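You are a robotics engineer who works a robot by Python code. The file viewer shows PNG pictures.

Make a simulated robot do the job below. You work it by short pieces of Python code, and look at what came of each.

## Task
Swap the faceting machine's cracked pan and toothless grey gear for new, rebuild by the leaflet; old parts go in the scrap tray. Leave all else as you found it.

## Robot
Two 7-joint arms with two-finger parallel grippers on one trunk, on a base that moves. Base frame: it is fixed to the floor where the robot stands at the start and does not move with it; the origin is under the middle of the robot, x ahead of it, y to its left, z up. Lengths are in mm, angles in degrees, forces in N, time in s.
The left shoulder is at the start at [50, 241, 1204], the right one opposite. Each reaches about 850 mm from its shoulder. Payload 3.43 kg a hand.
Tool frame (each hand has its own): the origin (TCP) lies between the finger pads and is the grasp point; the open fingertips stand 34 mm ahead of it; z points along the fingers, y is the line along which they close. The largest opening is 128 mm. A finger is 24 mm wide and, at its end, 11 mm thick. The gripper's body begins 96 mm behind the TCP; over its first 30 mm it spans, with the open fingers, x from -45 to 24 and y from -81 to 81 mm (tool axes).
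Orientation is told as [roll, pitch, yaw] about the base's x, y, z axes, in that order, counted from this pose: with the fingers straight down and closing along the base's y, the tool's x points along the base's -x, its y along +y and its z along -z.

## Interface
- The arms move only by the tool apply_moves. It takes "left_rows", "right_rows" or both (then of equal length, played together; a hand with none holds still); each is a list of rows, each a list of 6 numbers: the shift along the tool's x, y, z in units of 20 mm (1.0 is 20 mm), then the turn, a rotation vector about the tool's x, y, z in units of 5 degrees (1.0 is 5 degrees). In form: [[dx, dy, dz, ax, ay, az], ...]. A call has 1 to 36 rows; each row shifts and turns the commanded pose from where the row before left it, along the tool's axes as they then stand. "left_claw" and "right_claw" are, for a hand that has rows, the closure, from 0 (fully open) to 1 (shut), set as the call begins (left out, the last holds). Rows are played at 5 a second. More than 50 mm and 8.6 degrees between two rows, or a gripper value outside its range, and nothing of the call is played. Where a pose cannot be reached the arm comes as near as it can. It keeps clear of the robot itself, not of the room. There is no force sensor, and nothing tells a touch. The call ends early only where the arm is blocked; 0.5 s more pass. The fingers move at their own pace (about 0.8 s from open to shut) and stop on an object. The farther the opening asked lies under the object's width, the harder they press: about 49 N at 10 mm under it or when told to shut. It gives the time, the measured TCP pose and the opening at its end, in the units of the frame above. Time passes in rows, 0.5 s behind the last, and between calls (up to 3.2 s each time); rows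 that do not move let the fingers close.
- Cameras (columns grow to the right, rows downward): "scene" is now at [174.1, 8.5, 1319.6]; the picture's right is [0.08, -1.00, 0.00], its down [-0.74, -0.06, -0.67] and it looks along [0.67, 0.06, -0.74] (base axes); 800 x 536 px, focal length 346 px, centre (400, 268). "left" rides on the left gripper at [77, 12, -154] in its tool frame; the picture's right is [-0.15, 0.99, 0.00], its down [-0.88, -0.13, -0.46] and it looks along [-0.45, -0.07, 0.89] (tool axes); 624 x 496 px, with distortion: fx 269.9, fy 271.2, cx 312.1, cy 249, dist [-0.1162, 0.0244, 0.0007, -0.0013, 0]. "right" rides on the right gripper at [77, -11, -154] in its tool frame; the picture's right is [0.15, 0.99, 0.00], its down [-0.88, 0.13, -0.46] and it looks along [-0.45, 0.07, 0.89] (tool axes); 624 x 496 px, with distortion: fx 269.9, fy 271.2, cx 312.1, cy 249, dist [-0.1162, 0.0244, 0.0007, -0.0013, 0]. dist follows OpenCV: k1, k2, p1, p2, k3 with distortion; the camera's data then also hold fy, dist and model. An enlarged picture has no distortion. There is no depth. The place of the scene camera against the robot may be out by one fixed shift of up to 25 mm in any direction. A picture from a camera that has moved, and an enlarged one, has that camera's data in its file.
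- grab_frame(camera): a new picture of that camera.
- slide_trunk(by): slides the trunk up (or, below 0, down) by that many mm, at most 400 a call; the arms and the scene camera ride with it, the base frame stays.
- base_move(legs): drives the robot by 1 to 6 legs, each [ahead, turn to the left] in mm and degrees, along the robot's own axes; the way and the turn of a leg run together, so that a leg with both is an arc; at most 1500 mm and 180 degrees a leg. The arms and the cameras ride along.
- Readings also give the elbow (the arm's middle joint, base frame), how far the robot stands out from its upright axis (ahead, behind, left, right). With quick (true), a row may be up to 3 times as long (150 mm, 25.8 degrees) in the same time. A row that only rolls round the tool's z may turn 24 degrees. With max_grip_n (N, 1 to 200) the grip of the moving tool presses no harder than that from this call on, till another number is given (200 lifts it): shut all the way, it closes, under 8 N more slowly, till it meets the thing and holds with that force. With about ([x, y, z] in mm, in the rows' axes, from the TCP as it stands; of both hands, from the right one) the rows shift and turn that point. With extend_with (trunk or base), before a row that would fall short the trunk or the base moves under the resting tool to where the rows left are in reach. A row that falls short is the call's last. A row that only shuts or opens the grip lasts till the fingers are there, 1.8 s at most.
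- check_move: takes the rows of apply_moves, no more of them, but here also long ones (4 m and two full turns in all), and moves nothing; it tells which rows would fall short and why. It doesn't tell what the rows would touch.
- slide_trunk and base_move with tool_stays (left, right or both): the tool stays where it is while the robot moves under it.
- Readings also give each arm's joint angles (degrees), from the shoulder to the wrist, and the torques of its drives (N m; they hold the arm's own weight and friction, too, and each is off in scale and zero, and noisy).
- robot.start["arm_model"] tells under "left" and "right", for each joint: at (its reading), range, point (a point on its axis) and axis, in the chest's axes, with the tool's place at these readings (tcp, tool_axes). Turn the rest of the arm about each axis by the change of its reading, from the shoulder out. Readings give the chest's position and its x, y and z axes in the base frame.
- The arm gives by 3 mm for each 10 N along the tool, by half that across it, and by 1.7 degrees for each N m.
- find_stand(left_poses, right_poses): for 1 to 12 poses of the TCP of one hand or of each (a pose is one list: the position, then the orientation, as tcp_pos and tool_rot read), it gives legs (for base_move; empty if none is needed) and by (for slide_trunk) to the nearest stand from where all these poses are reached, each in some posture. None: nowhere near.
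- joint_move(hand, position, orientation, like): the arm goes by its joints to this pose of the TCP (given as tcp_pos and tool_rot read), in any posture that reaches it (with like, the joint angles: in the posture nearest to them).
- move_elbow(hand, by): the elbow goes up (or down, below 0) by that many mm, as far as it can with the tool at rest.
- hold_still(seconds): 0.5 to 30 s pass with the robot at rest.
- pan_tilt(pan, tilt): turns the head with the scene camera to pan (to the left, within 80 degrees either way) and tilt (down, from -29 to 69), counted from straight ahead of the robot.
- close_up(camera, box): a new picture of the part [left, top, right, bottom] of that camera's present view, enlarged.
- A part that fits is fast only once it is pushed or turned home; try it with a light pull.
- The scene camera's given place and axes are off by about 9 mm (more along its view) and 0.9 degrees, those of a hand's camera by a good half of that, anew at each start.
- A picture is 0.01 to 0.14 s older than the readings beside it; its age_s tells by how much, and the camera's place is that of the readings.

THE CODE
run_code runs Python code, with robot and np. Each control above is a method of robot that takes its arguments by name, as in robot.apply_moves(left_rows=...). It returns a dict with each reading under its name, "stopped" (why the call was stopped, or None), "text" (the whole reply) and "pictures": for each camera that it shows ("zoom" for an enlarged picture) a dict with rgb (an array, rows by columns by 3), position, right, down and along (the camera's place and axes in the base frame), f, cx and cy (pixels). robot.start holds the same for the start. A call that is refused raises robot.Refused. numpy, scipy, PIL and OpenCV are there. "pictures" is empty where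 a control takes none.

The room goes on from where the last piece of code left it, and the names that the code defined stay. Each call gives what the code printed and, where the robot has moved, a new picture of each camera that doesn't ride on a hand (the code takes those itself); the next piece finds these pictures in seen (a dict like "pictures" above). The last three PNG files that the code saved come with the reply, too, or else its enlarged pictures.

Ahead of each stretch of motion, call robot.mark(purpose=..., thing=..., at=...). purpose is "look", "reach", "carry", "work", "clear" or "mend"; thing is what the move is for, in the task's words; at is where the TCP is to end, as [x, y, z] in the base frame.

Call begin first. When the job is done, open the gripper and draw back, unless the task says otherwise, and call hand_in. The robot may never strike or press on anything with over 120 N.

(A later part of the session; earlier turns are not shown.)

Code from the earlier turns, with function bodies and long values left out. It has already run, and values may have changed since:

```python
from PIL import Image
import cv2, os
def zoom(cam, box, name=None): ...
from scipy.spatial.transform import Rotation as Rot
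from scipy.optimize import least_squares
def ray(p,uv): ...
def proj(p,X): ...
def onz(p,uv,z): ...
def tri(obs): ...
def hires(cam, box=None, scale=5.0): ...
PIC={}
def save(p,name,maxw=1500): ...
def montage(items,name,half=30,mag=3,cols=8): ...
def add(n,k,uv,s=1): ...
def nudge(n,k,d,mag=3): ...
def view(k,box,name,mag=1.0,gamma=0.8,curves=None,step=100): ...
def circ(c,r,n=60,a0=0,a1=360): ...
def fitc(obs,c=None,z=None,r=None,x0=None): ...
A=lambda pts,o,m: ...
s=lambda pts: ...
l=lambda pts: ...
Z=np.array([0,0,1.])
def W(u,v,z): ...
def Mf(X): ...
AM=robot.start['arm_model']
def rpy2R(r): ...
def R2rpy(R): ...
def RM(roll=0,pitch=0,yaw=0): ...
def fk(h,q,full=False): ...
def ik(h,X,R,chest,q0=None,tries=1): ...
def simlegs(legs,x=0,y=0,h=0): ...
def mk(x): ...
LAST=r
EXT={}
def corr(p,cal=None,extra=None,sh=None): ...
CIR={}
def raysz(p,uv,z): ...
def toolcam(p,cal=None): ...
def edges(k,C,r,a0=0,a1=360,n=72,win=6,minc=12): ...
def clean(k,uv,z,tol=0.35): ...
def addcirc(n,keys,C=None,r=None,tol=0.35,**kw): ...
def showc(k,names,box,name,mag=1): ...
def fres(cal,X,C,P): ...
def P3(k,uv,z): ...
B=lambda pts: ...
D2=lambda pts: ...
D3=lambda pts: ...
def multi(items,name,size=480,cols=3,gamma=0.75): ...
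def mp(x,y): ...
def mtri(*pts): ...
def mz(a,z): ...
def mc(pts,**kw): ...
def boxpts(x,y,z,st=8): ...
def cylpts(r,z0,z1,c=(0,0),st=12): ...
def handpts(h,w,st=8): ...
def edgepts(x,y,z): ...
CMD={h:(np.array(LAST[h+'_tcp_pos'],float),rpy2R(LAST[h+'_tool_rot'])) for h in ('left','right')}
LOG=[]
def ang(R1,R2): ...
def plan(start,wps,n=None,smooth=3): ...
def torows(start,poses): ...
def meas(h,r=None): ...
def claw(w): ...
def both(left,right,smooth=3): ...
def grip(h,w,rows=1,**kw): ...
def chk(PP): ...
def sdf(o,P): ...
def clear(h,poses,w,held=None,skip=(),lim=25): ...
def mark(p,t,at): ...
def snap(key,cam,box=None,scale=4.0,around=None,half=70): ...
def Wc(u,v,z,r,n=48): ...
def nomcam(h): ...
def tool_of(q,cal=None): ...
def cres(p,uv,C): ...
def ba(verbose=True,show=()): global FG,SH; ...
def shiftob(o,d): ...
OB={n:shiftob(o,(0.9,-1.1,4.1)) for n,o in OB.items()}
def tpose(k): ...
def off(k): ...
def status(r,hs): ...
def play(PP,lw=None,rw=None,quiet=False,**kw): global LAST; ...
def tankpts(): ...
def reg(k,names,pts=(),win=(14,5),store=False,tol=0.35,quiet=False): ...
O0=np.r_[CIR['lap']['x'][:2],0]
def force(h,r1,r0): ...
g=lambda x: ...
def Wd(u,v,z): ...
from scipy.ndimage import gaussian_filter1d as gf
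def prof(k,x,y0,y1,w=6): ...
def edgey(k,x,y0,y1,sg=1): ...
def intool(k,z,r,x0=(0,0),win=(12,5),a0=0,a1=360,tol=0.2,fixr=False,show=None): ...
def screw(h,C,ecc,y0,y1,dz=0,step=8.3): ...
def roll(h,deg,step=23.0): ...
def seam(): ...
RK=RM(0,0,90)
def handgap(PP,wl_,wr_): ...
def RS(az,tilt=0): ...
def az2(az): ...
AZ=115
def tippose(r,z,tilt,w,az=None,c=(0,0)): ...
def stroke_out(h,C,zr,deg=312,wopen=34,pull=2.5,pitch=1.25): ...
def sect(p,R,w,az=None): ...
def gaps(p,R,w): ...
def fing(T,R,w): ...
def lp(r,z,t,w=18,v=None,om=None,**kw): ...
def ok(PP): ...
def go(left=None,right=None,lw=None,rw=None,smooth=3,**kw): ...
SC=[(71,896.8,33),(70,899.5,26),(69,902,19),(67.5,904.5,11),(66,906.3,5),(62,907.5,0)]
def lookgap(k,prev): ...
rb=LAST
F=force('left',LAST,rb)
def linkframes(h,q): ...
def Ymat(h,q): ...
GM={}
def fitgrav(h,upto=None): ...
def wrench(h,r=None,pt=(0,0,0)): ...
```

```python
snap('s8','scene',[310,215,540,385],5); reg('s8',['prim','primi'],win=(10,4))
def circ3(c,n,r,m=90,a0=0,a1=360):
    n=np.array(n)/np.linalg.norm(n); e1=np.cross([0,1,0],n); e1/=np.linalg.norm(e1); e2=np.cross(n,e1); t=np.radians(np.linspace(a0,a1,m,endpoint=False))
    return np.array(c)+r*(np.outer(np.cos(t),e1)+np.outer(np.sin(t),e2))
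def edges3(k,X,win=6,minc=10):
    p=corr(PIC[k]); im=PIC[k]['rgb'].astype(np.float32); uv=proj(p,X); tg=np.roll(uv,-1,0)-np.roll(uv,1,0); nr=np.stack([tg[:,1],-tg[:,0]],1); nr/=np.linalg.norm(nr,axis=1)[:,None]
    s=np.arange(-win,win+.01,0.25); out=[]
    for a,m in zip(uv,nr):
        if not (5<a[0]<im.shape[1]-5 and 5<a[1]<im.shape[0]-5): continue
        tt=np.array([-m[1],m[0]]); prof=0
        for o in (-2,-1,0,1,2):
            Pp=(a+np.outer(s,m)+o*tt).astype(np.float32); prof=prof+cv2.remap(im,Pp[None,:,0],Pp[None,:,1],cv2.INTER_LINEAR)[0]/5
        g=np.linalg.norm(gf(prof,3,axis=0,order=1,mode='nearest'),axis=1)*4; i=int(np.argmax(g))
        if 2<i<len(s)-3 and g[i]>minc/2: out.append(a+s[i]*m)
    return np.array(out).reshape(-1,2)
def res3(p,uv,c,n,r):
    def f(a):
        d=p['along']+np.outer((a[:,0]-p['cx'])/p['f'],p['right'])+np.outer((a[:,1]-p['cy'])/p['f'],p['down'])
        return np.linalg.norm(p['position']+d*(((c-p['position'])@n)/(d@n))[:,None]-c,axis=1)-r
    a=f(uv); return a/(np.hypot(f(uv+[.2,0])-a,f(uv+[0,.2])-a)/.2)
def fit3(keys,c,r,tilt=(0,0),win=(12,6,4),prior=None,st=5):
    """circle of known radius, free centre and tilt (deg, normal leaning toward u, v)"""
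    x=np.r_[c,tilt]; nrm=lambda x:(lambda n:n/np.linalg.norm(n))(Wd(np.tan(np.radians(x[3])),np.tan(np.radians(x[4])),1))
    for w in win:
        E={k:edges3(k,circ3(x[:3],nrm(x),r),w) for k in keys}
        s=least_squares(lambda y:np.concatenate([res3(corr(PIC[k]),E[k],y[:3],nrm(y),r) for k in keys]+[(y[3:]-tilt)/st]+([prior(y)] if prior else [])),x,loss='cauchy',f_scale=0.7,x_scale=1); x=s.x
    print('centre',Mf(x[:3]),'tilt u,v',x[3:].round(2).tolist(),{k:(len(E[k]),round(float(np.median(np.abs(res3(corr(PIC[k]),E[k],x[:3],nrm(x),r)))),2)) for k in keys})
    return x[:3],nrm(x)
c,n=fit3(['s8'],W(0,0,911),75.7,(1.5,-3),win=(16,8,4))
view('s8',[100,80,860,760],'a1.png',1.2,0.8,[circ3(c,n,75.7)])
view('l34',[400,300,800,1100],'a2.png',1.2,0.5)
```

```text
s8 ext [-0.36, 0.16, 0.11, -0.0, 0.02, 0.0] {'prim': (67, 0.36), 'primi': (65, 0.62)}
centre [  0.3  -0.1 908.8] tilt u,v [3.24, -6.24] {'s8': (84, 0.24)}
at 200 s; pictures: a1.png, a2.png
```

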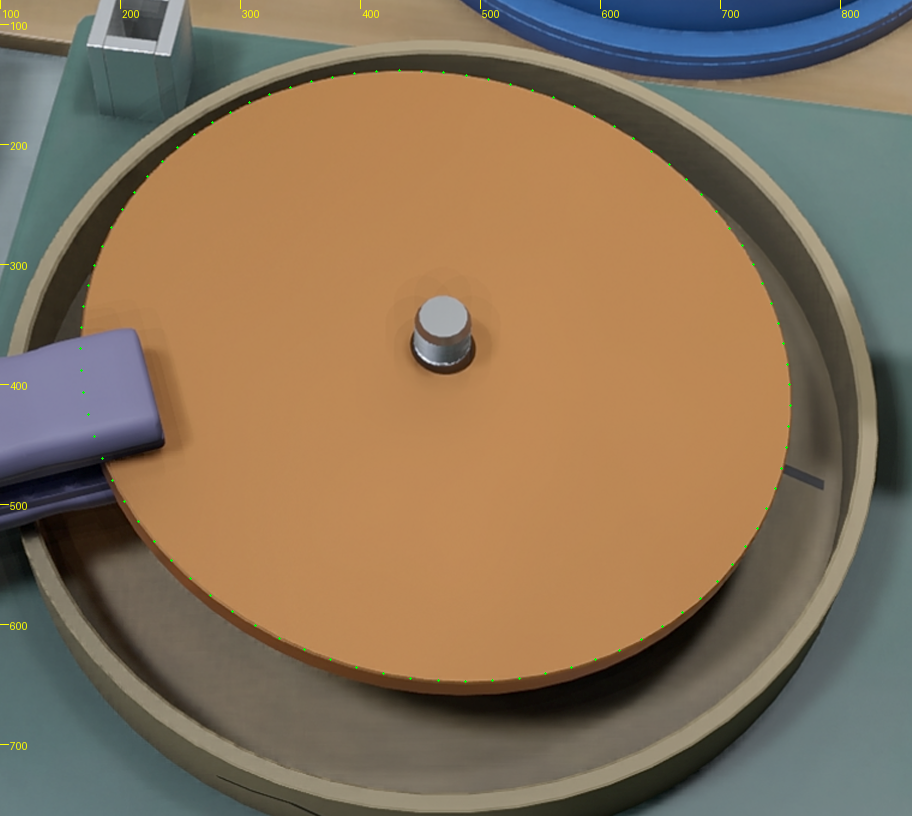

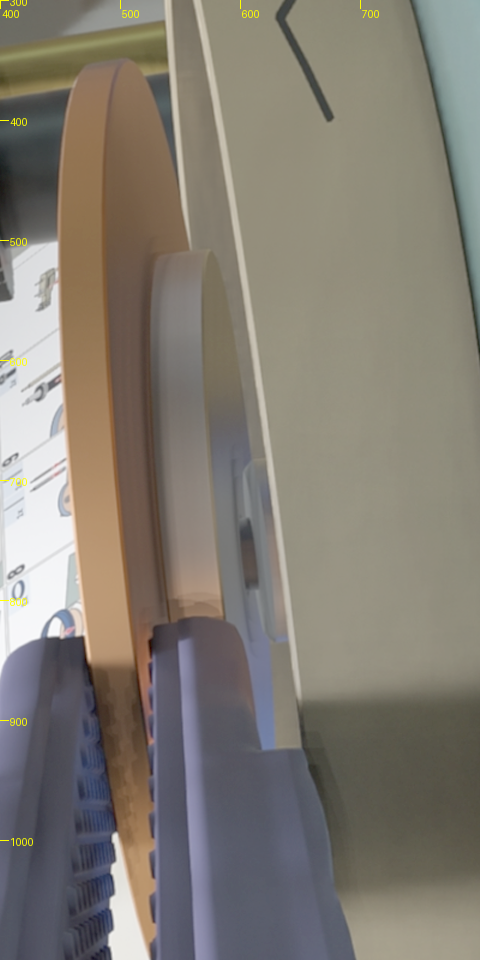

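```python
EXT['l34']=np.zeros(6)
def raydist(k,uv):
    o,d=ray(corr(PIC[k]),uv); t=-((o-O0)[:2]@d[:2])/(d[:2]@d[:2]); X=o+t*d; return round(float(np.linalg.norm((X-O0)[:2])),1),round(float(X[2]),1)
f=lambda x,y:(400+x/1.2,300+y/1.2)
print('lap end',raydist('l34',f(85,62)),raydist('l34',f(128,60)),'platen end',raydist('l34',f(157,253)),raydist('l34',f(208,250)),'collar',raydist('l34',f(255,459)),raydist('l34',f(285,641)),'shaft',raydist('l34',f(250,518)),raydist('l34',f(255,590)))
T,R=tpose('l34'); print(sect(T,R,7.1).round(1).tolist(),R2rpy(R))
p=corr(PIC['s8']); a=az2(AZ)
for uv in [(100+135/1.2,80+329/1.2),(100+164/1.2,80+443/1.2)]:
    X=onz(p,uv,925); print('upper tip',(X-O0)@a,(X-O0)@np.cross(Z,a))
for t,z in ((7,909.4),(9,909.4),(10,909.5)): print(t,gaps(*tippose(48,z,t,12),12))
```

```text
lap end (74.9, 906.7) (74.2, 900.4) platen end (47.1, 899.8) (46.3, 891.8) collar (13.5, 888.3) (16.6, 887.2) shaft (4.2, 890.3) (7.6, 891.0)
[[62.5, 908.4], [62.8, 897.4], [98.8, 898.4], [99.0, 890.4], [193.0, 892.9], [192.5, 911.9]] [-88.5   0.2  17.5]
upper tip 61.76400019372489 -12.693987054674487
upper tip 61.87280589796617 14.407588310414491
7 [np.float64(0.1), np.float64(1.6), np.float64(2.2)]
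9 [np.float64(1.0), np.float64(3.0), np.float64(3.8)]
10 [np.float64(1.5), np.float64(3.8), np.float64(4.6)]
at 200 s; pictures: none, as the robot has not moved
```

```python
dL=Wd(-0.3,-0.3,1.0)
mark('mend','lap, for a deeper grip',tippose(49.5,908.6,9,13)[0])
go(left=[lp(61.5,910.0,3,13,v=2,om=2),lp(60,910.0,9,13,v=2,om=3),lp(49.3,908.6,9,13,v=3)],lw=13,smooth=2); print(wrench('left',pt=(0,6,15)))
snap('l35','left',[240,130,390,280],5)
snap('s9','scene',[310,215,540,385],5); reg('s9',['prim','primi'],win=(10,4)); c,n=fit3(['s9'],W(0,0,909),75.7,(3,-6),win=(14,8,4))
Image.fromarray(np.hstack([PIC['l35']['rgb'][:720,:720],PIC['s9']['rgb'][60:780,:760]])).save('a1.png')
```

```text
left at [-34.8  74.2 919.9] off [-0.5 -0.2  0.6] rot [-0.04, 0.31, 0.1] w 13.4 q [-15, 59, -22, 120, 139, -27, -10] tq [7.5, 6.2, 4.0, 6.4, 1.0, -0.1, 0.1] t 201.7 
(array([-3. ,  4.2, -3.2]), [2.18, -1.14, 0.85, 1.88, 0.44, 0.06, 0.1])
s9 ext [-0.34, 0.13, 0.1, 0.0, 0.03, 0.0] {'prim': (67, 0.48), 'primi': (66, 0.62)}
centre [  0.1  -0.3 908.7] tilt u,v [3.65, -6.67] {'s9': (84, 0.25)}
at 202 s; pictures: scene, a1.png
```

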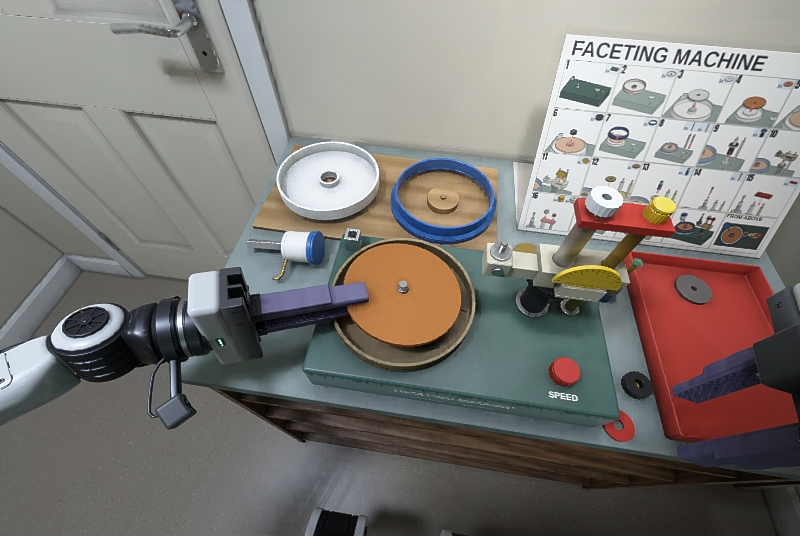

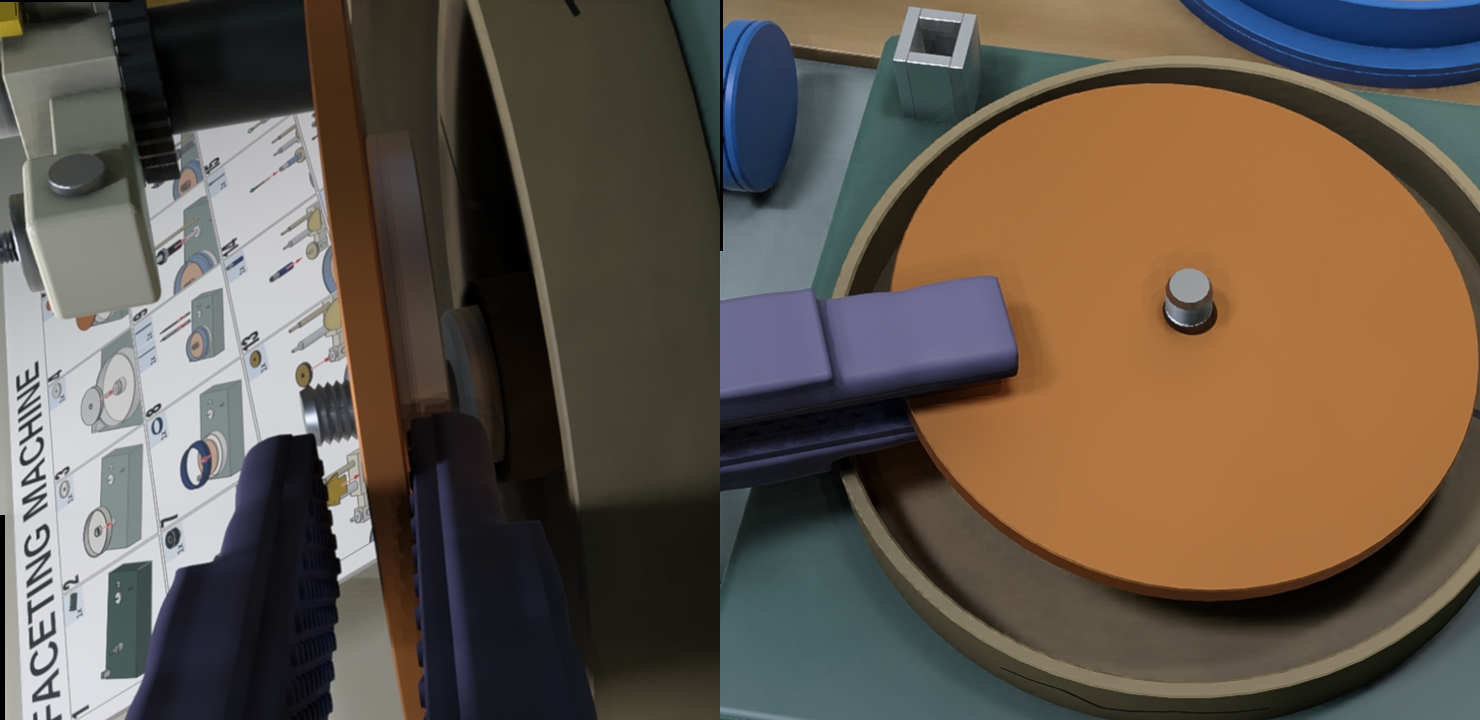

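```python
def lp6(r,z,t,v=None,om=None,**kw): return lp(r,z,t,6,v,om,**kw)
mark('carry','lap',tippose(49,919,0,6)[0])
go(left=[lp6(49.0,913.0,8,1,1),lp6(49.2,919.5,0,2,2.5)],lw=0,smooth=2); print(wrench('left',pt=(0,0,83)))
snap('l36','left',[240,130,390,280],5)
snap('s10','scene',[310,215,540,385],5); reg('s10',['prim','primi'],win=(10,4)); c,n=fit3(['s10'],W(0,0,916),75.7,(2,-4),win=(20,10,5,4))
Image.fromarray(np.hstack([PIC['l36']['rgb'][:720,:720],PIC['s10']['rgb'][60:780,:760]])).save('a1.png')
```

```text
left at [-33.5  75.8 920.7] off [ 1.4  0.1 -0.8] rot [1.18, 0.55, 0.4] w 5.8 q [-20, 48, -15, 115, 140, -37, -16] tq [8.2, 4.7, 4.6, 9.2, 2.3, -1.0, -0.0] t 203.2 
(array([-1.1,  1.5, -8.8]), [3.62, -1.73, 1.92, 4.26, 1.6, -0.72, -0.02])
s10 ext [-0.1, 0.48, 0.13, -0.04, 0.05, 0.01] {'prim': (55, 0.57), 'primi': (45, 0.91)}
centre [  0.9   0.  922.2] tilt u,v [0.95, -1.29] {'s10': (83, 0.23)}
at 203 s; pictures: scene, a1.png
```

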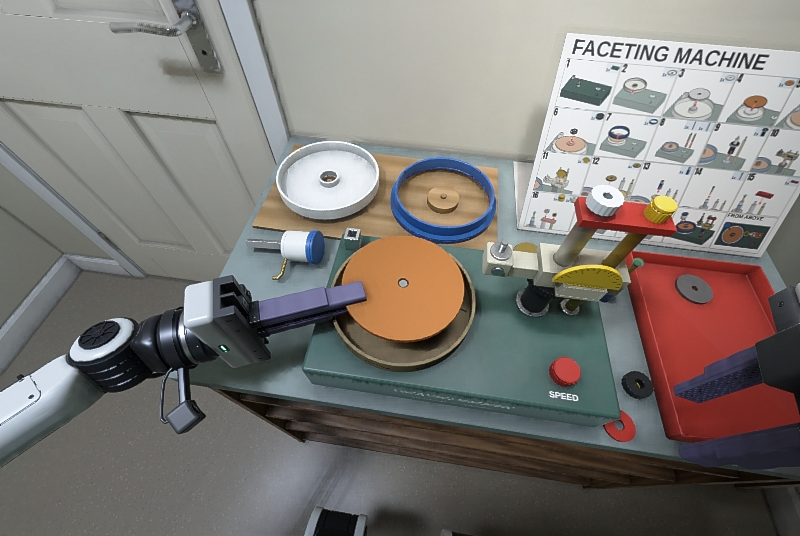

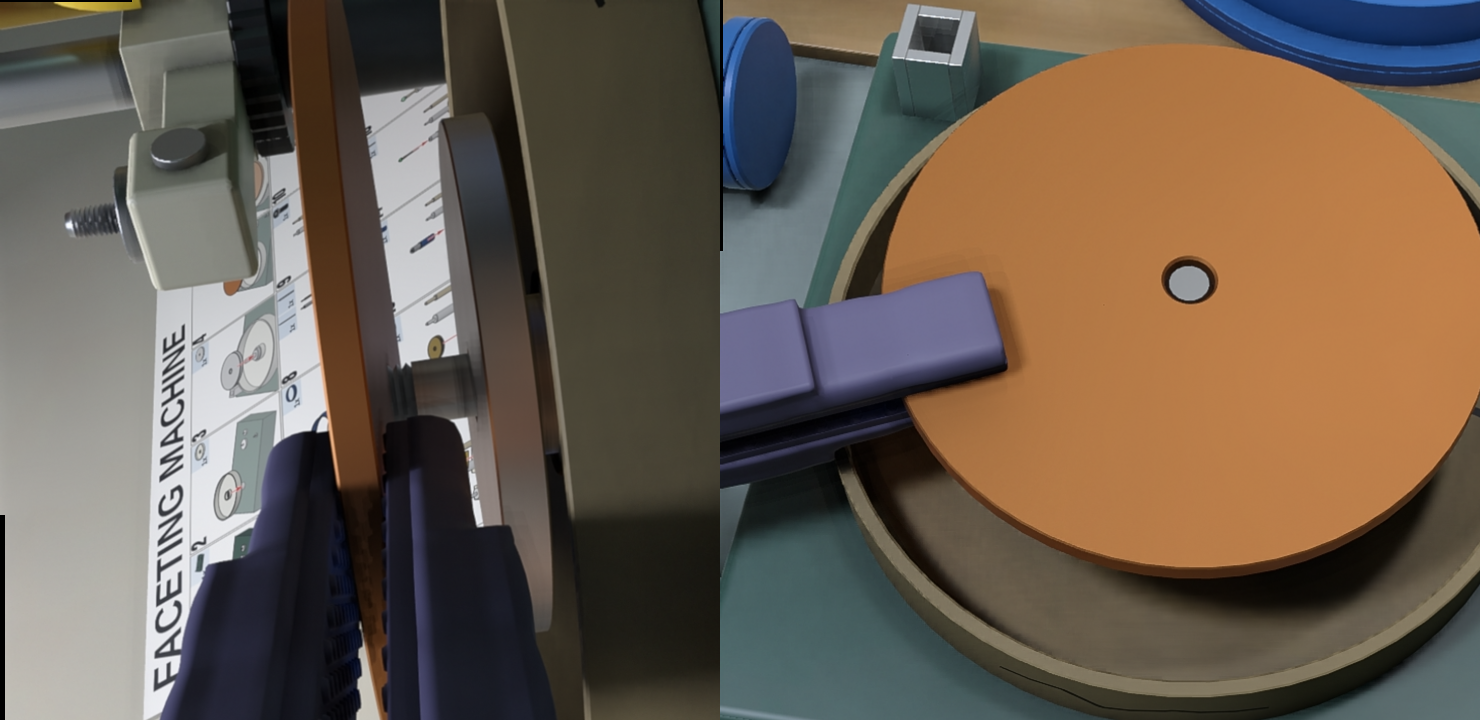

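```python
LAP_CMD=CMD['left']; LAP_RD=LAST
p=corr(PIC['l17']); s_=PIC['l17']['rgb'].shape[1]/900
print('left edge',[Mf(onz(p,np.array(a)*s_,800)) for a in [(854,5),(830,195),(802,398)]])
del OB['lap']; OB['platen']=('c',(0,0),47.5,(892.8,900.8))
LK=np.array([[x,y,83.5+z] for y in (-3,3,6) for x,z,_ in circ([0,0,0],76,48)]+[[0,3,83.5]])
LC=(-48,274.5)
wl=[lp6(49.2,938,0,5),lp6(49.2,945,0,14,c=(-12,50)),lp6(49.2,935,0,22,c=(-40,215)),lp6(49.2,880,0,20,c=(-48,270)),lp6(49.2,830,-0.5,16,c=LC),lp6(49.2,809,-1,6,c=LC)]
PP=both(wl,None); clear('left',PP['left'],6,LK,lim=25); chk(both(wl+[lp6(49.2,800,0,c=LC),lp6(100,800,0,c=LC)],None))
```

```text
left edge [array([-117.2,  309.4,  800. ]), array([-36.8, 311.2, 800. ]), array([ 75.2, 312.4, 800. ])]
left clearance [(-1.9, 'held', 'spindle', 0), (4.2, 'fing', 'table', 27), (5.2, 'held', 'table', 27), (7.3, 'fing', 'pan', 0), (8.5, 'fing', 'platen', 0), (11.6, 'held', 'tank', 21), (19.3, 'held', 'platen', 0), (20.6, 'held', 'head', 3), (23.3, 'held', 'pan', 0)]
30 rows: every row is in reach
at 203 s; pictures: scene
```

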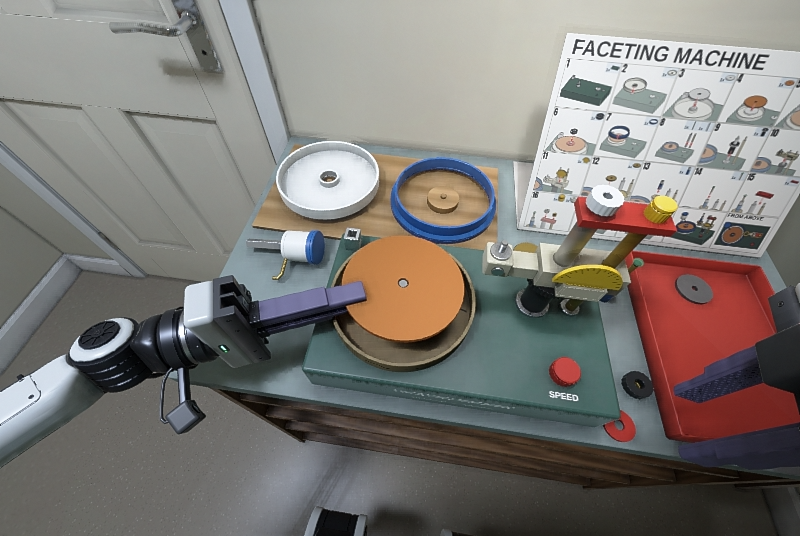

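```python
LC=(-50,276.5)
wl=[lp6(49.2,938,0,5),lp6(49.2,945,0,14,c=(-12,50)),lp6(49.2,935,0,22,c=(-42,215)),lp6(49.2,880,0,20,c=(-50,272)),lp6(49.2,840,-0.5,16,c=LC),lp6(49.2,819,-1,8,c=LC)]
mark('carry','lap',tippose(49.2,800,0,6,c=LC)[0])
go(left=wl); print(wrench('left',pt=(0,0,83)))
snap('s11','scene',[130,240,330,410],5); EXT['s11']=EXT['s9']; c,n=fit3(['s11'],W(LC[0],LC[1],822),75.7,(0,0),win=(20,10,5,4))
save(PIC['s11'],'a1.png',800)
snap('l37','left',[240,130,390,280],5); save(PIC['l37'],'a2.png',600)
```

```text
chest [194.8, 294.1, 1202.1]
left at [-85.8 350.5 820.4] off [-0.9 -1.8 -0. ] rot [-0.04, 0.31, 0.2] w 5.8 q [-14, 43, 11, 55, 139, -100, -30] tq [7.2, 11.6, 4.8, 4.8, 3.5, -2.1, -0.1] t 209.8 
(array([-0.1,  0.1, -9.7]), [3.48, 0.63, 2.32, 2.11, 2.57, -1.59, -0.06])
centre [-50.  276.  825.8] tilt u,v [-0.03, 0.82] {'s11': (84, 0.01)}
at 210 s; pictures: scene, a1.png, a2.png
```

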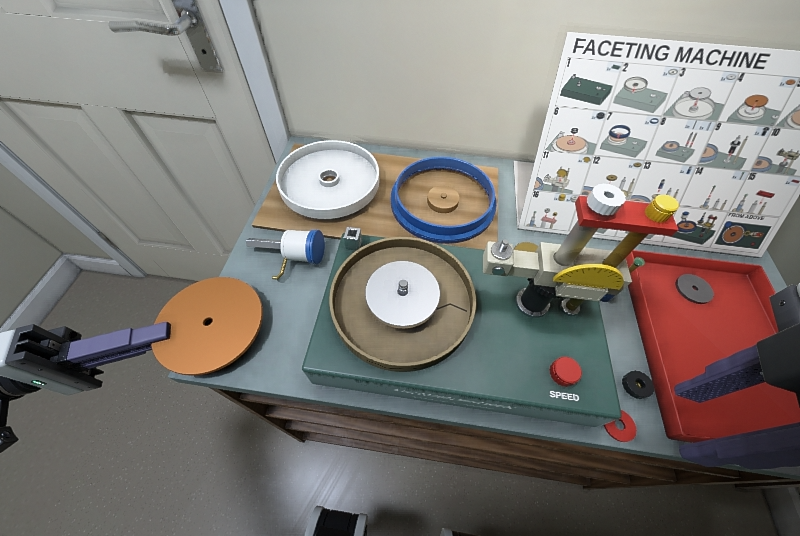

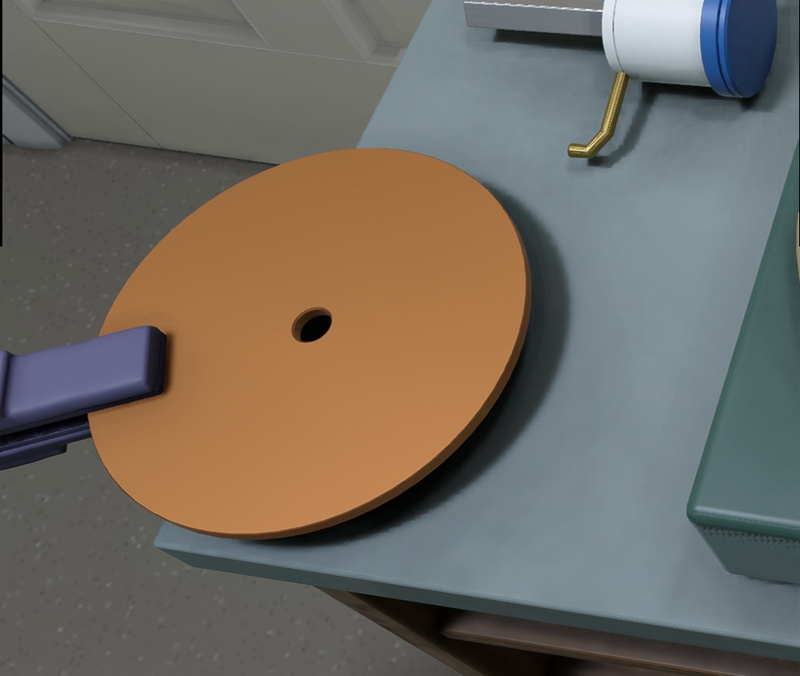

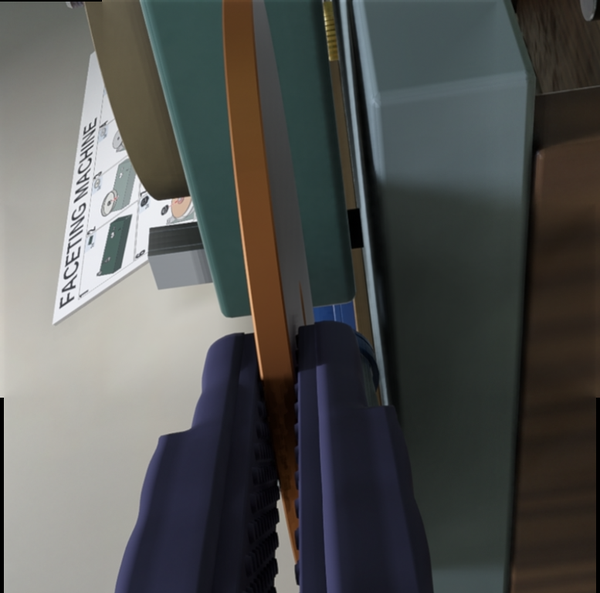

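```python
go(left=[lp6(49.2,804,-1,5,c=LC),lp6(49.2,799.0,0,1.5,0.5,c=LC)],smooth=2); print(wrench('left',pt=(0,0,60)))
snap('l38','left',[240,130,390,280],5); save(PIC['l38'],'a2.png',600)
```

```text
chest [194.4, 293.9, 1202.2]
left at [-86.  351.  803.1] off [-1.2 -1.2  2.1] rot [-0.72, -0.11, 0.0] w 5.8 q [-10, 42, 9, 48, 136, -102, -33] tq [5.8, 10.2, 3.4, 4.3, 2.3, -1.2, -0.0] t 211.5 
(array([-1.9,  2.1, -5.4]), [1.69, -0.8, 1.24, 1.68, 1.47, -0.65, -0.05])
at 212 s; pictures: scene, a2.png
```

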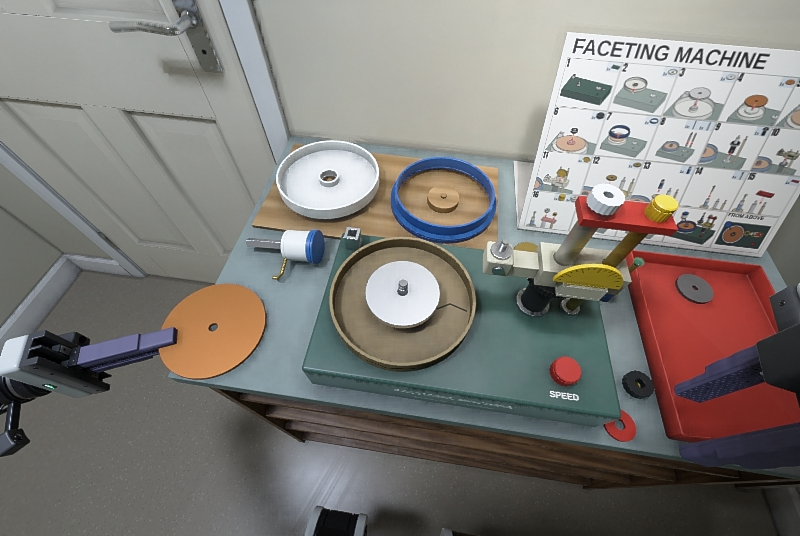

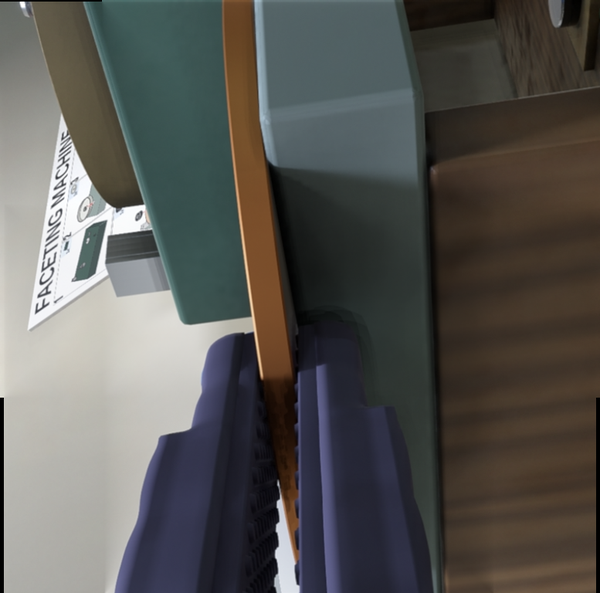

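```python
LAP_PARK=CMD['left']; mark('clear','lap',tippose(100,800,0,6,c=LC)[0])
grip('left',22,2)
snap('s12','scene',[130,240,330,410],5); EXT['s12']=EXT['s9']; c,n=fit3(['s12'],W(LC[0],LC[1],806),75.7,(0,0),win=(14,6,4))
OB['lap']=('c',(-50,276.3),76,(800,806))
PG=W(0,0,893.3+34); RPL=RM(0,0,0); dL=Wd(-0.3,-1.0,1.0)
p,R=CMD['left']
wl=[(p-42*R[:,2],R,14),(p-50*R[:,2]+60*Z,RS(AZ,10),25),(W(-70,260,960),RM(-50,0,15)),(W(-25,90,1000),RM(-15,0,5)),(PG-dL+55*Z,RPL),(PG-dL+35*Z,RPL,14)]
PP=both(wl,None); clear('left',PP['left'][:5],22,skip=['lap']); clear('left',PP['left'][5:],108); ok(PP)
save(PIC['s12'],'a1.png',600)
```

```text
chest [194.3, 293.7, 1202.1]
left at [-84.7 351.6 802.2] off [ 0.2 -0.6  1.2] rot [-0.22, 0.01, 0.1] w 21.8 q [-10, 42, 9, 49, 136, -102, -33] tq [4.2, 11.2, 2.0, 2.8, 0.8, -0.6, -0.0] t 213.5 
centre [-50.8 275.8 806.7] tilt u,v [0.06, 0.03] {'s12': (84, 0.13)}
left clearance [(10.6, 'fing', 'table', 0)]
left clearance [(12.2, 'fing', 'lap', 2), (20.5, 'fing', 'head', 16)]
at 214 s; pictures: scene, a1.png
```

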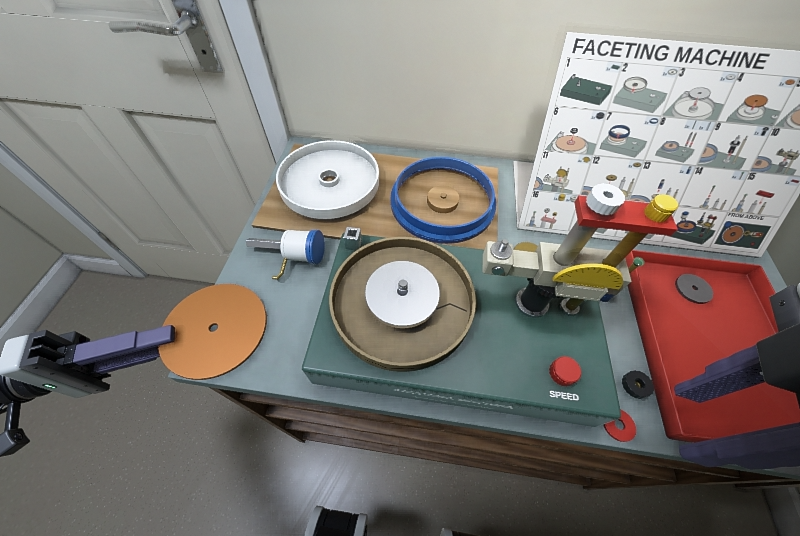

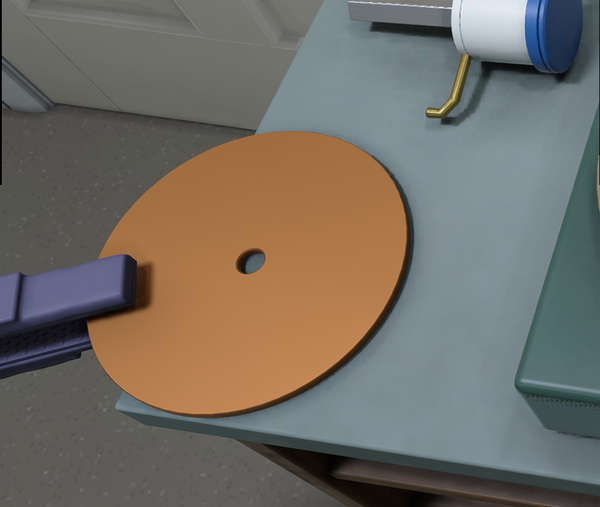

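```python
RPL=RM(0,0,-40); OB['lap']=('c',(-50.5,276),76,(800,806))
wl=[(p-44*R[:,2],R,14),(p-56*R[:,2]+60*Z,RS(AZ,10),25),(W(-70,270,970),RM(-52,0,5)),(W(-25,90,1005),RM(-15,0,-28)),(PG-dL+55*Z,RPL),(PG-dL+35*Z,RPL,14)]
PP=both(wl,None); clear('left',PP['left'],108); ok(PP)
mark('reach','platen',PG)
play(PP,lw=108)
snap('l39','left',[170,90,460,310],4); reg('l39',['prim','primi'],win=(9,4)); dL=off('l39')
e=clean('l39',edges('l39',W(0,0,900.8),47.5,win=8),900.8,0.25); c,r_,er=fitc([('l39',e)],z=900.8); print('platen',Mf(c),r_,er,len(e))
save(PIC['l39'],'a1.png',800)
```

```text
left clearance [(20.6, 'fing', 'lap', 7)]
left at [  0.2  -0.3 962.9] off [-0.1 -1.3  1.6] rot [-0.23, 0.19, 0.1] w 108.1 q [80, 23, -80, 107, 83, -99, 43] tq [14.3, 0.7, 5.4, 1.2, 0.0, 0.1, -0.0] t 219.6 
l39 ext [0.19, -1.41, -0.11, 0.0, -0.01, -0.0] {'prim': (64, 0.51), 'primi': (64, 0.42)}
l39 tool [ -0.4  -0.7 962. ] minus cmd [-0.7 -1.7  0.7] rot [-0.31, 0.15, 0.09]
platen [ -0.1   0.5 900.8] 47.59 0.06 72
at 220 s; pictures: scene, a1.png
```

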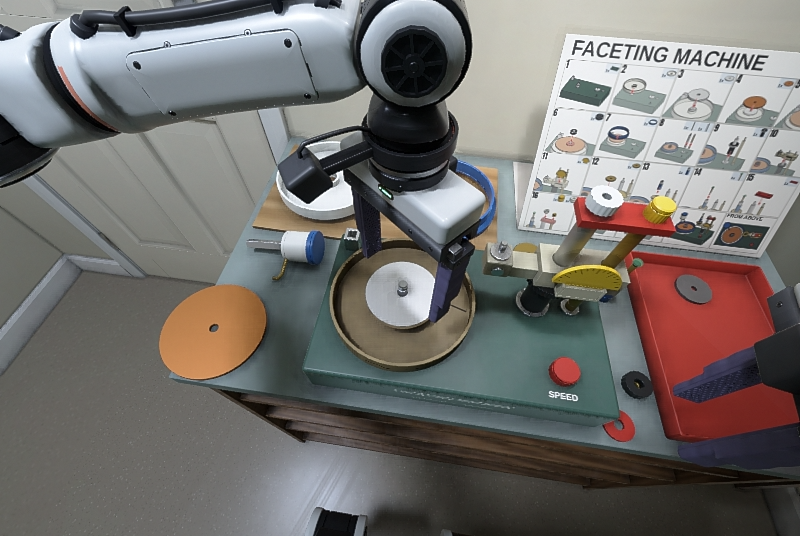

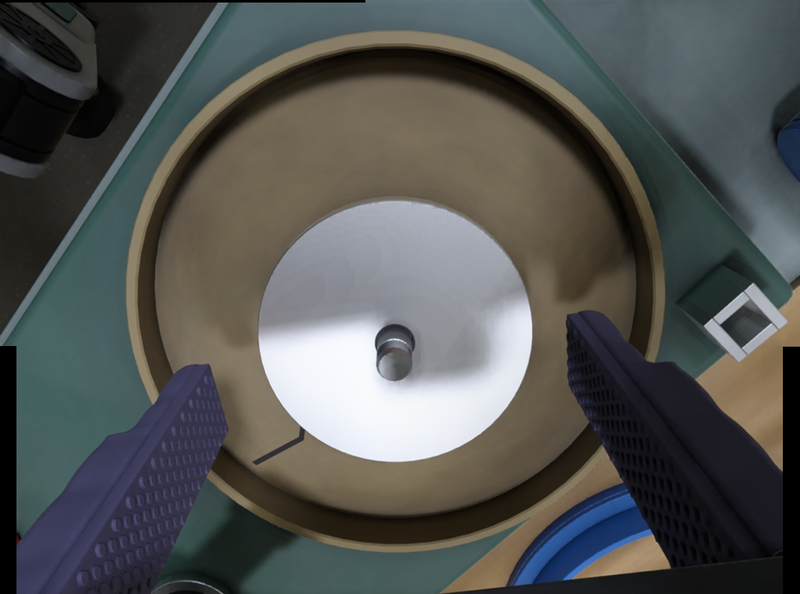

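```python
PG=W(-0.1,0.3,893.2+34)
go(left=[(PG-dL+10*Z,RPL,12),(PG-dL,RPL,5)],quiet=True)
grip('left',0); PLAT_CMD=CMD['left']; rb=LAST
snap('l40','left',[220,130,410,310],5); print(intool('l40',26.5,47.6,(0,0)))
mark('carry','platen',PG+10*Z)
go(left=[(PLAT_CMD[0]+8*Z,RPL,3)],smooth=2); F=force('left',LAST,rb); print(F)
del OB['platen']; PK=cylpts(48,26.5,34.5,st=8); PLP=W(-50,262,806.2+34.5)
wl=[(PLAT_CMD[0]+38*Z,RPL,8),(W(-15,60,985),RPL,22),(W(-45,225,965),RPL),(PLP-dL+50*Z,RPL,25),(PLP-dL+10*Z,RPL,16),(PLP-dL+0.7*Z,RPL,4)]
PP=both(wl,None); clear('left',PP['left'],108,PK,skip=['table']); ok(PP)
save(PIC['l40'],'a1.png',500)
```

```text
left at [  0.8   2.4 927.4] off [0.2 0.4 0.9] rot [-0.31, 0.26, 0.1] w 94.9 q [76, 23, -82, 107, 79, -96, 42] tq [14.6, -0.0, 5.2, 1.1, 0.0, -0.1, -0.0] t 222.7 
(array([-0.2,  0. , 26.5]), 47.7, 0.07, 64)
left at [  0.7   2.  934.9] off [ 0.1 -0.   0.4] rot [-0.31, 0.26, 0.1] w 94.9 q [77, 23, -82, 107, 80, -96, 42] tq [15.4, -0.4, 5.5, 0.8, 0.1, -0.1, -0.0] t 223.8 
[-0.5  0.5 -1.4]
left clearance [(0.2, 'held', 'lap', 22), (0.7, 'fing', 'lap', 22), (8.8, 'held', 'pan', 0), (9.3, 'fing', 'pan', 0), (21.9, 'held', 'spindle', 6)]
at 224 s; pictures: scene, a1.png
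```

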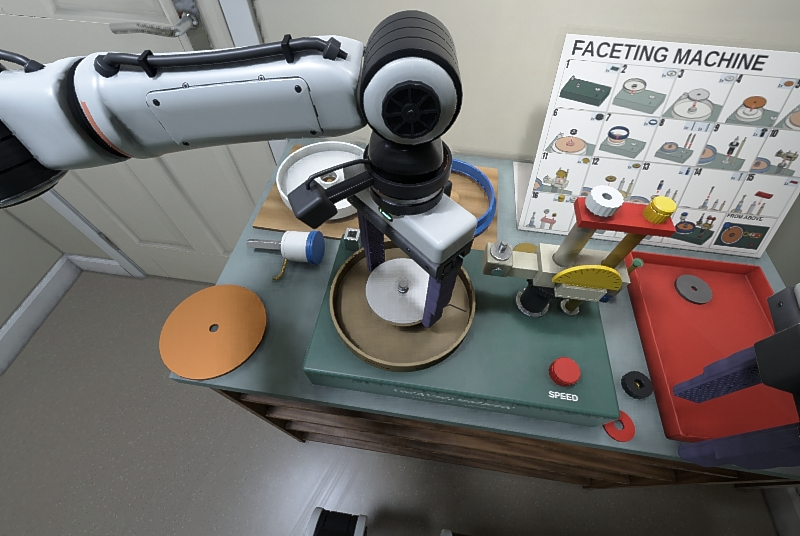

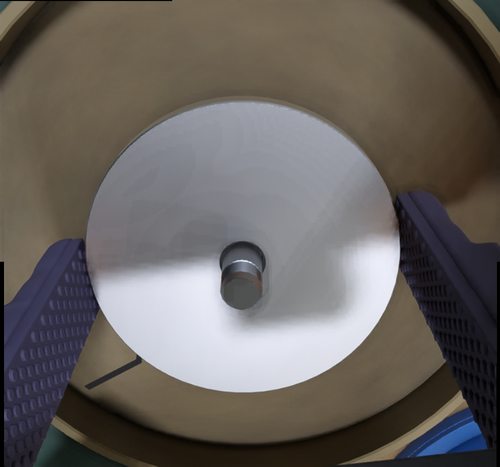

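```python
mark('carry','platen',PLP)
play(PP); rb=LAST
go(left=[(CMD['left'][0]-1.8*Z,RPL,2)],smooth=1); print(force('left',LAST,rb))
snap('s13','scene',[310,215,540,385],5); reg('s13',['prim','primi'],win=(10,4)); save(PIC['s13'],'a1.png')
```

```text
left at [-49.7 262.8 841.9] off [-0.4 -0.9  1.2] rot [0.05, 0.22, 0.1] w 94.9 q [59, 72, -81, 122, 71, -78, 12] tq [9.2, 3.9, 4.5, 1.6, -0.1, 0.1, -0.1] t 228.7 
left at [-49.6 262.7 841.4] off [-0.3 -0.9  2.5] rot [-0.23, 0.19, 0.1] w 94.9 q [59, 72, -81, 122, 71, -78, 11] tq [8.3, 3.9, 4.0, 1.5, 0.0, 0.0, 0.0] t 229.3 
[ 0.6 -0.   1.9]
s13 ext [-0.34, 0.21, 0.13, -0.01, 0.03, 0.01] {'prim': (72, 0.33), 'primi': (71, 0.51)}
at 229 s; pictures: scene, a1.png
```

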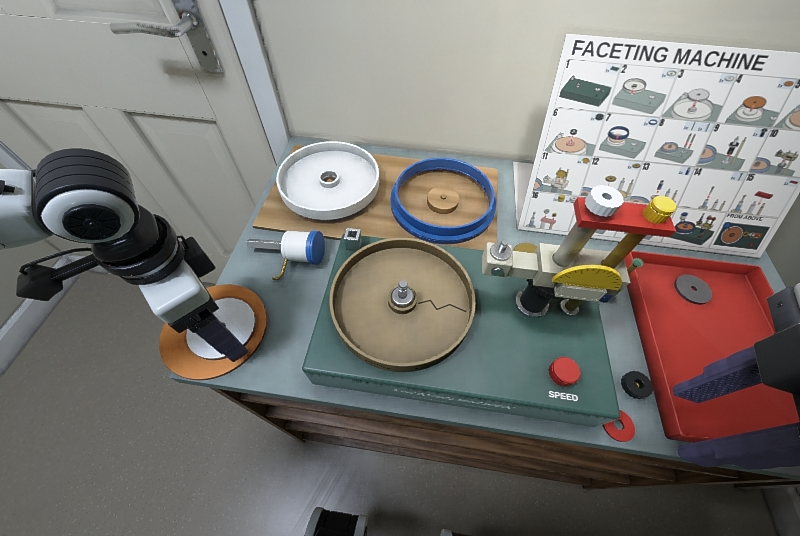

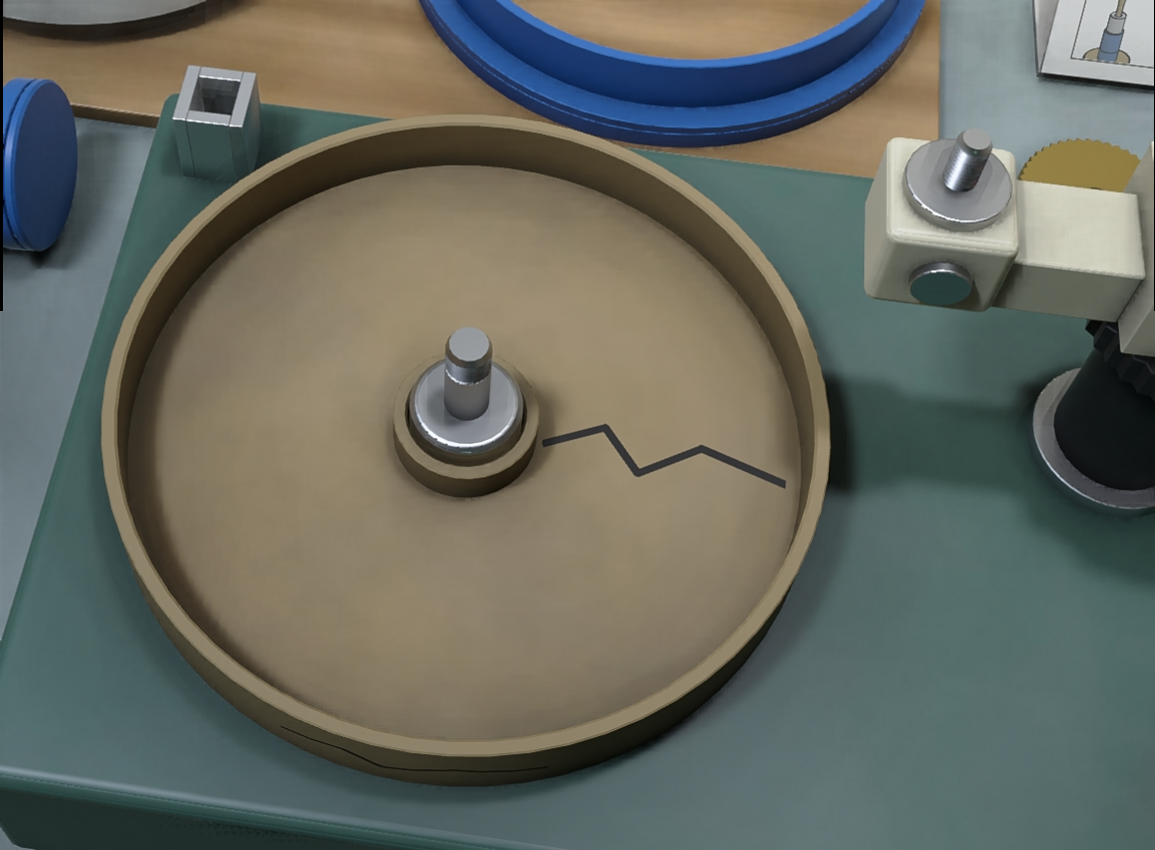

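```python
print('collar',fitc([('s13',[(413,402),(521,402),(467,447)])],c=O0,x0=893),'hub top',fitc([('s13',[(393,418),(540,418),(466,479)])],c=O0,x0=885),'hub foot',fitc([('s13',[(466,497)])],c=O0,r=19,x0=875),'stud',fitc([('s13',[(449,344),(489,344),(469,327),(469,362)])],c=O0,x0=921))
PLAT_PARK=(CMD['left'][0]+1.0*Z,RPL)
mark('clear','platen',PLP+80*Z)
play({'left':[PLAT_PARK]*2},lw=108,quiet=True)
OB['platen']=('c',(-50,262),48,(806,814.5)); OB['pan']=('c',(0,0),95,(870,893.8))
RNP=RM(0,-10,0); NPG=W(262.8,177.2,829.6)-34*RNP[:,2]; dL=Wd(-0.5,-1.2,1.0)
OG=W(0,0,876.8+34); dR=Wd(-0.6,0.7,-2.1)
wl=[(PLP+50*Z,RPL,20),(W(60,240,970),RM(0,-3,-25)),(W(215,185,950),RNP),(NPG-dL-45*RNP[:,2],RNP,20)]
wr=[(W(-100,-230,1020),RM(0,0,82)),(W(-55,-60,1015),RK),(OG-dR+60*Z,RK,25),(OG-dR+40*Z,RK,14)]
PP=both(wl,wr); clear('left',PP['left'],108,skip=['lap','platen']); clear('right',PP['right'],52); print(min(handgap(PP,108,52)))
chk(both(wl+[(NPG-dL,RNP)],wr+[(OG-dR,RK)]))
```

```text
collar (array([592.3, 293.2, 893.6]), 14.22, 0.22) hub top (array([592.3, 293.2, 886. ]), 19.63, 0.24) hub foot (array([592.3, 293.2, 874.1]), 19.0, 0.0) stud (array([592.3, 293.2, 921.3]), 5.04, 0.12)
left clearance [(12.9, 'fing', 'table', 0), (24.2, 'fing', 'npan', 16)]
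right clearance [(18.9, 'fing', 'spindle', 15)]
113
19 rows: every row is in reach
at 230 s; pictures: scene
```

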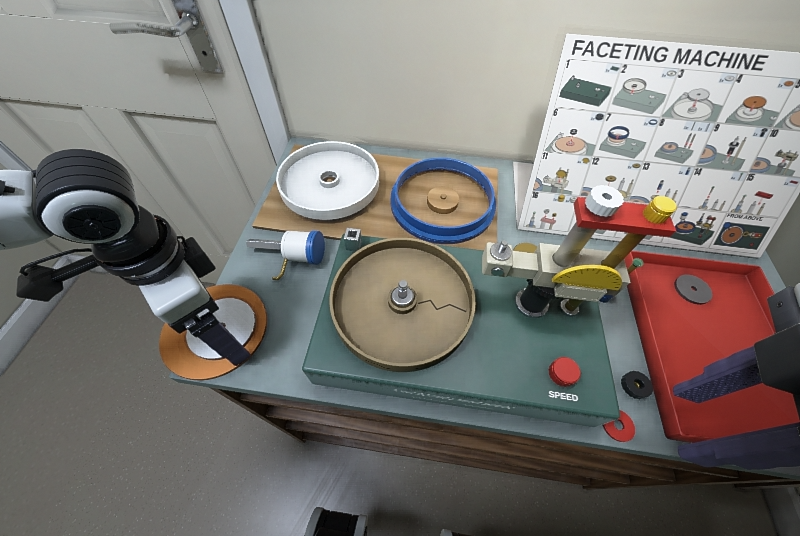

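```python
mark('reach','cracked pan',OG)
play({h:v[:5] for h,v in PP.items()},rw=52,quiet=True)
play({h:v[5:] for h,v in PP.items()},lw=52); print('elbows',Mf(LAST['left_elbow']),Mf(LAST['right_elbow']))
snap('r20','right',[170,70,460,310],4); reg('r20',['prim','primi'],win=(10,4)); dR=off('r20')
CIR['npani']=dict(x=np.r_[CIR['npan']['x'][:3]-[0,0,0.2],91.0],obs={})
snap('l41','left',[170,70,460,320],4); reg('l41',['npan','npani'],win=(10,4)); dL=off('l41')
save(PIC['r20'],'a1.png',700); save(PIC['l41'],'a2.png',700)
```

```text
left at [249.3 178.5 906.7] off [-0.3  0.1  0.3] rot [0.2, 0.1, -0.27] w 52.1 q [77, 25, -76, 56, 71, -82, 29] tq [18.5, 1.6, 4.0, 1.6, -0.2, 0.2, 0.0] t 234.7 
right at [ -1.6   1.3 949.6] off [-2.2  2.  -3.3] rot [-0.0, 0.3, 0.1] w 52.0 q [98, 4, -101, 92, 98, -79, -3] tq [12.4, 1.5, 6.8, -0.9, -0.1, 0.0, 0.2] t 234.7 
elbows [ -62.   306.3 1141.5] [ -34.6 -291.5 1242.5]
r20 ext [-0.41, 0.02, -0.77, -0.03, 0.02, 0.0] {'prim': (60, 0.82), 'primi': (59, 0.3)}
r20 tool [ -3.    1.1 950.2] minus cmd [-3.6  1.8 -2.7] rot [0.04, 0.18, 0.01]
l41 ext [-0.8, -1.37, -0.98, -0.01, 0.04, -0.02] {'npan': (62, 0.52), 'npani': (56, 0.72)}
l41 tool [248.8 177.2 906.2] minus cmd [-0.8 -1.2 -0.2] rot [0.11, -0.09, -0.23]
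at 235 s; pictures: scene, a1.png, a2.png
```

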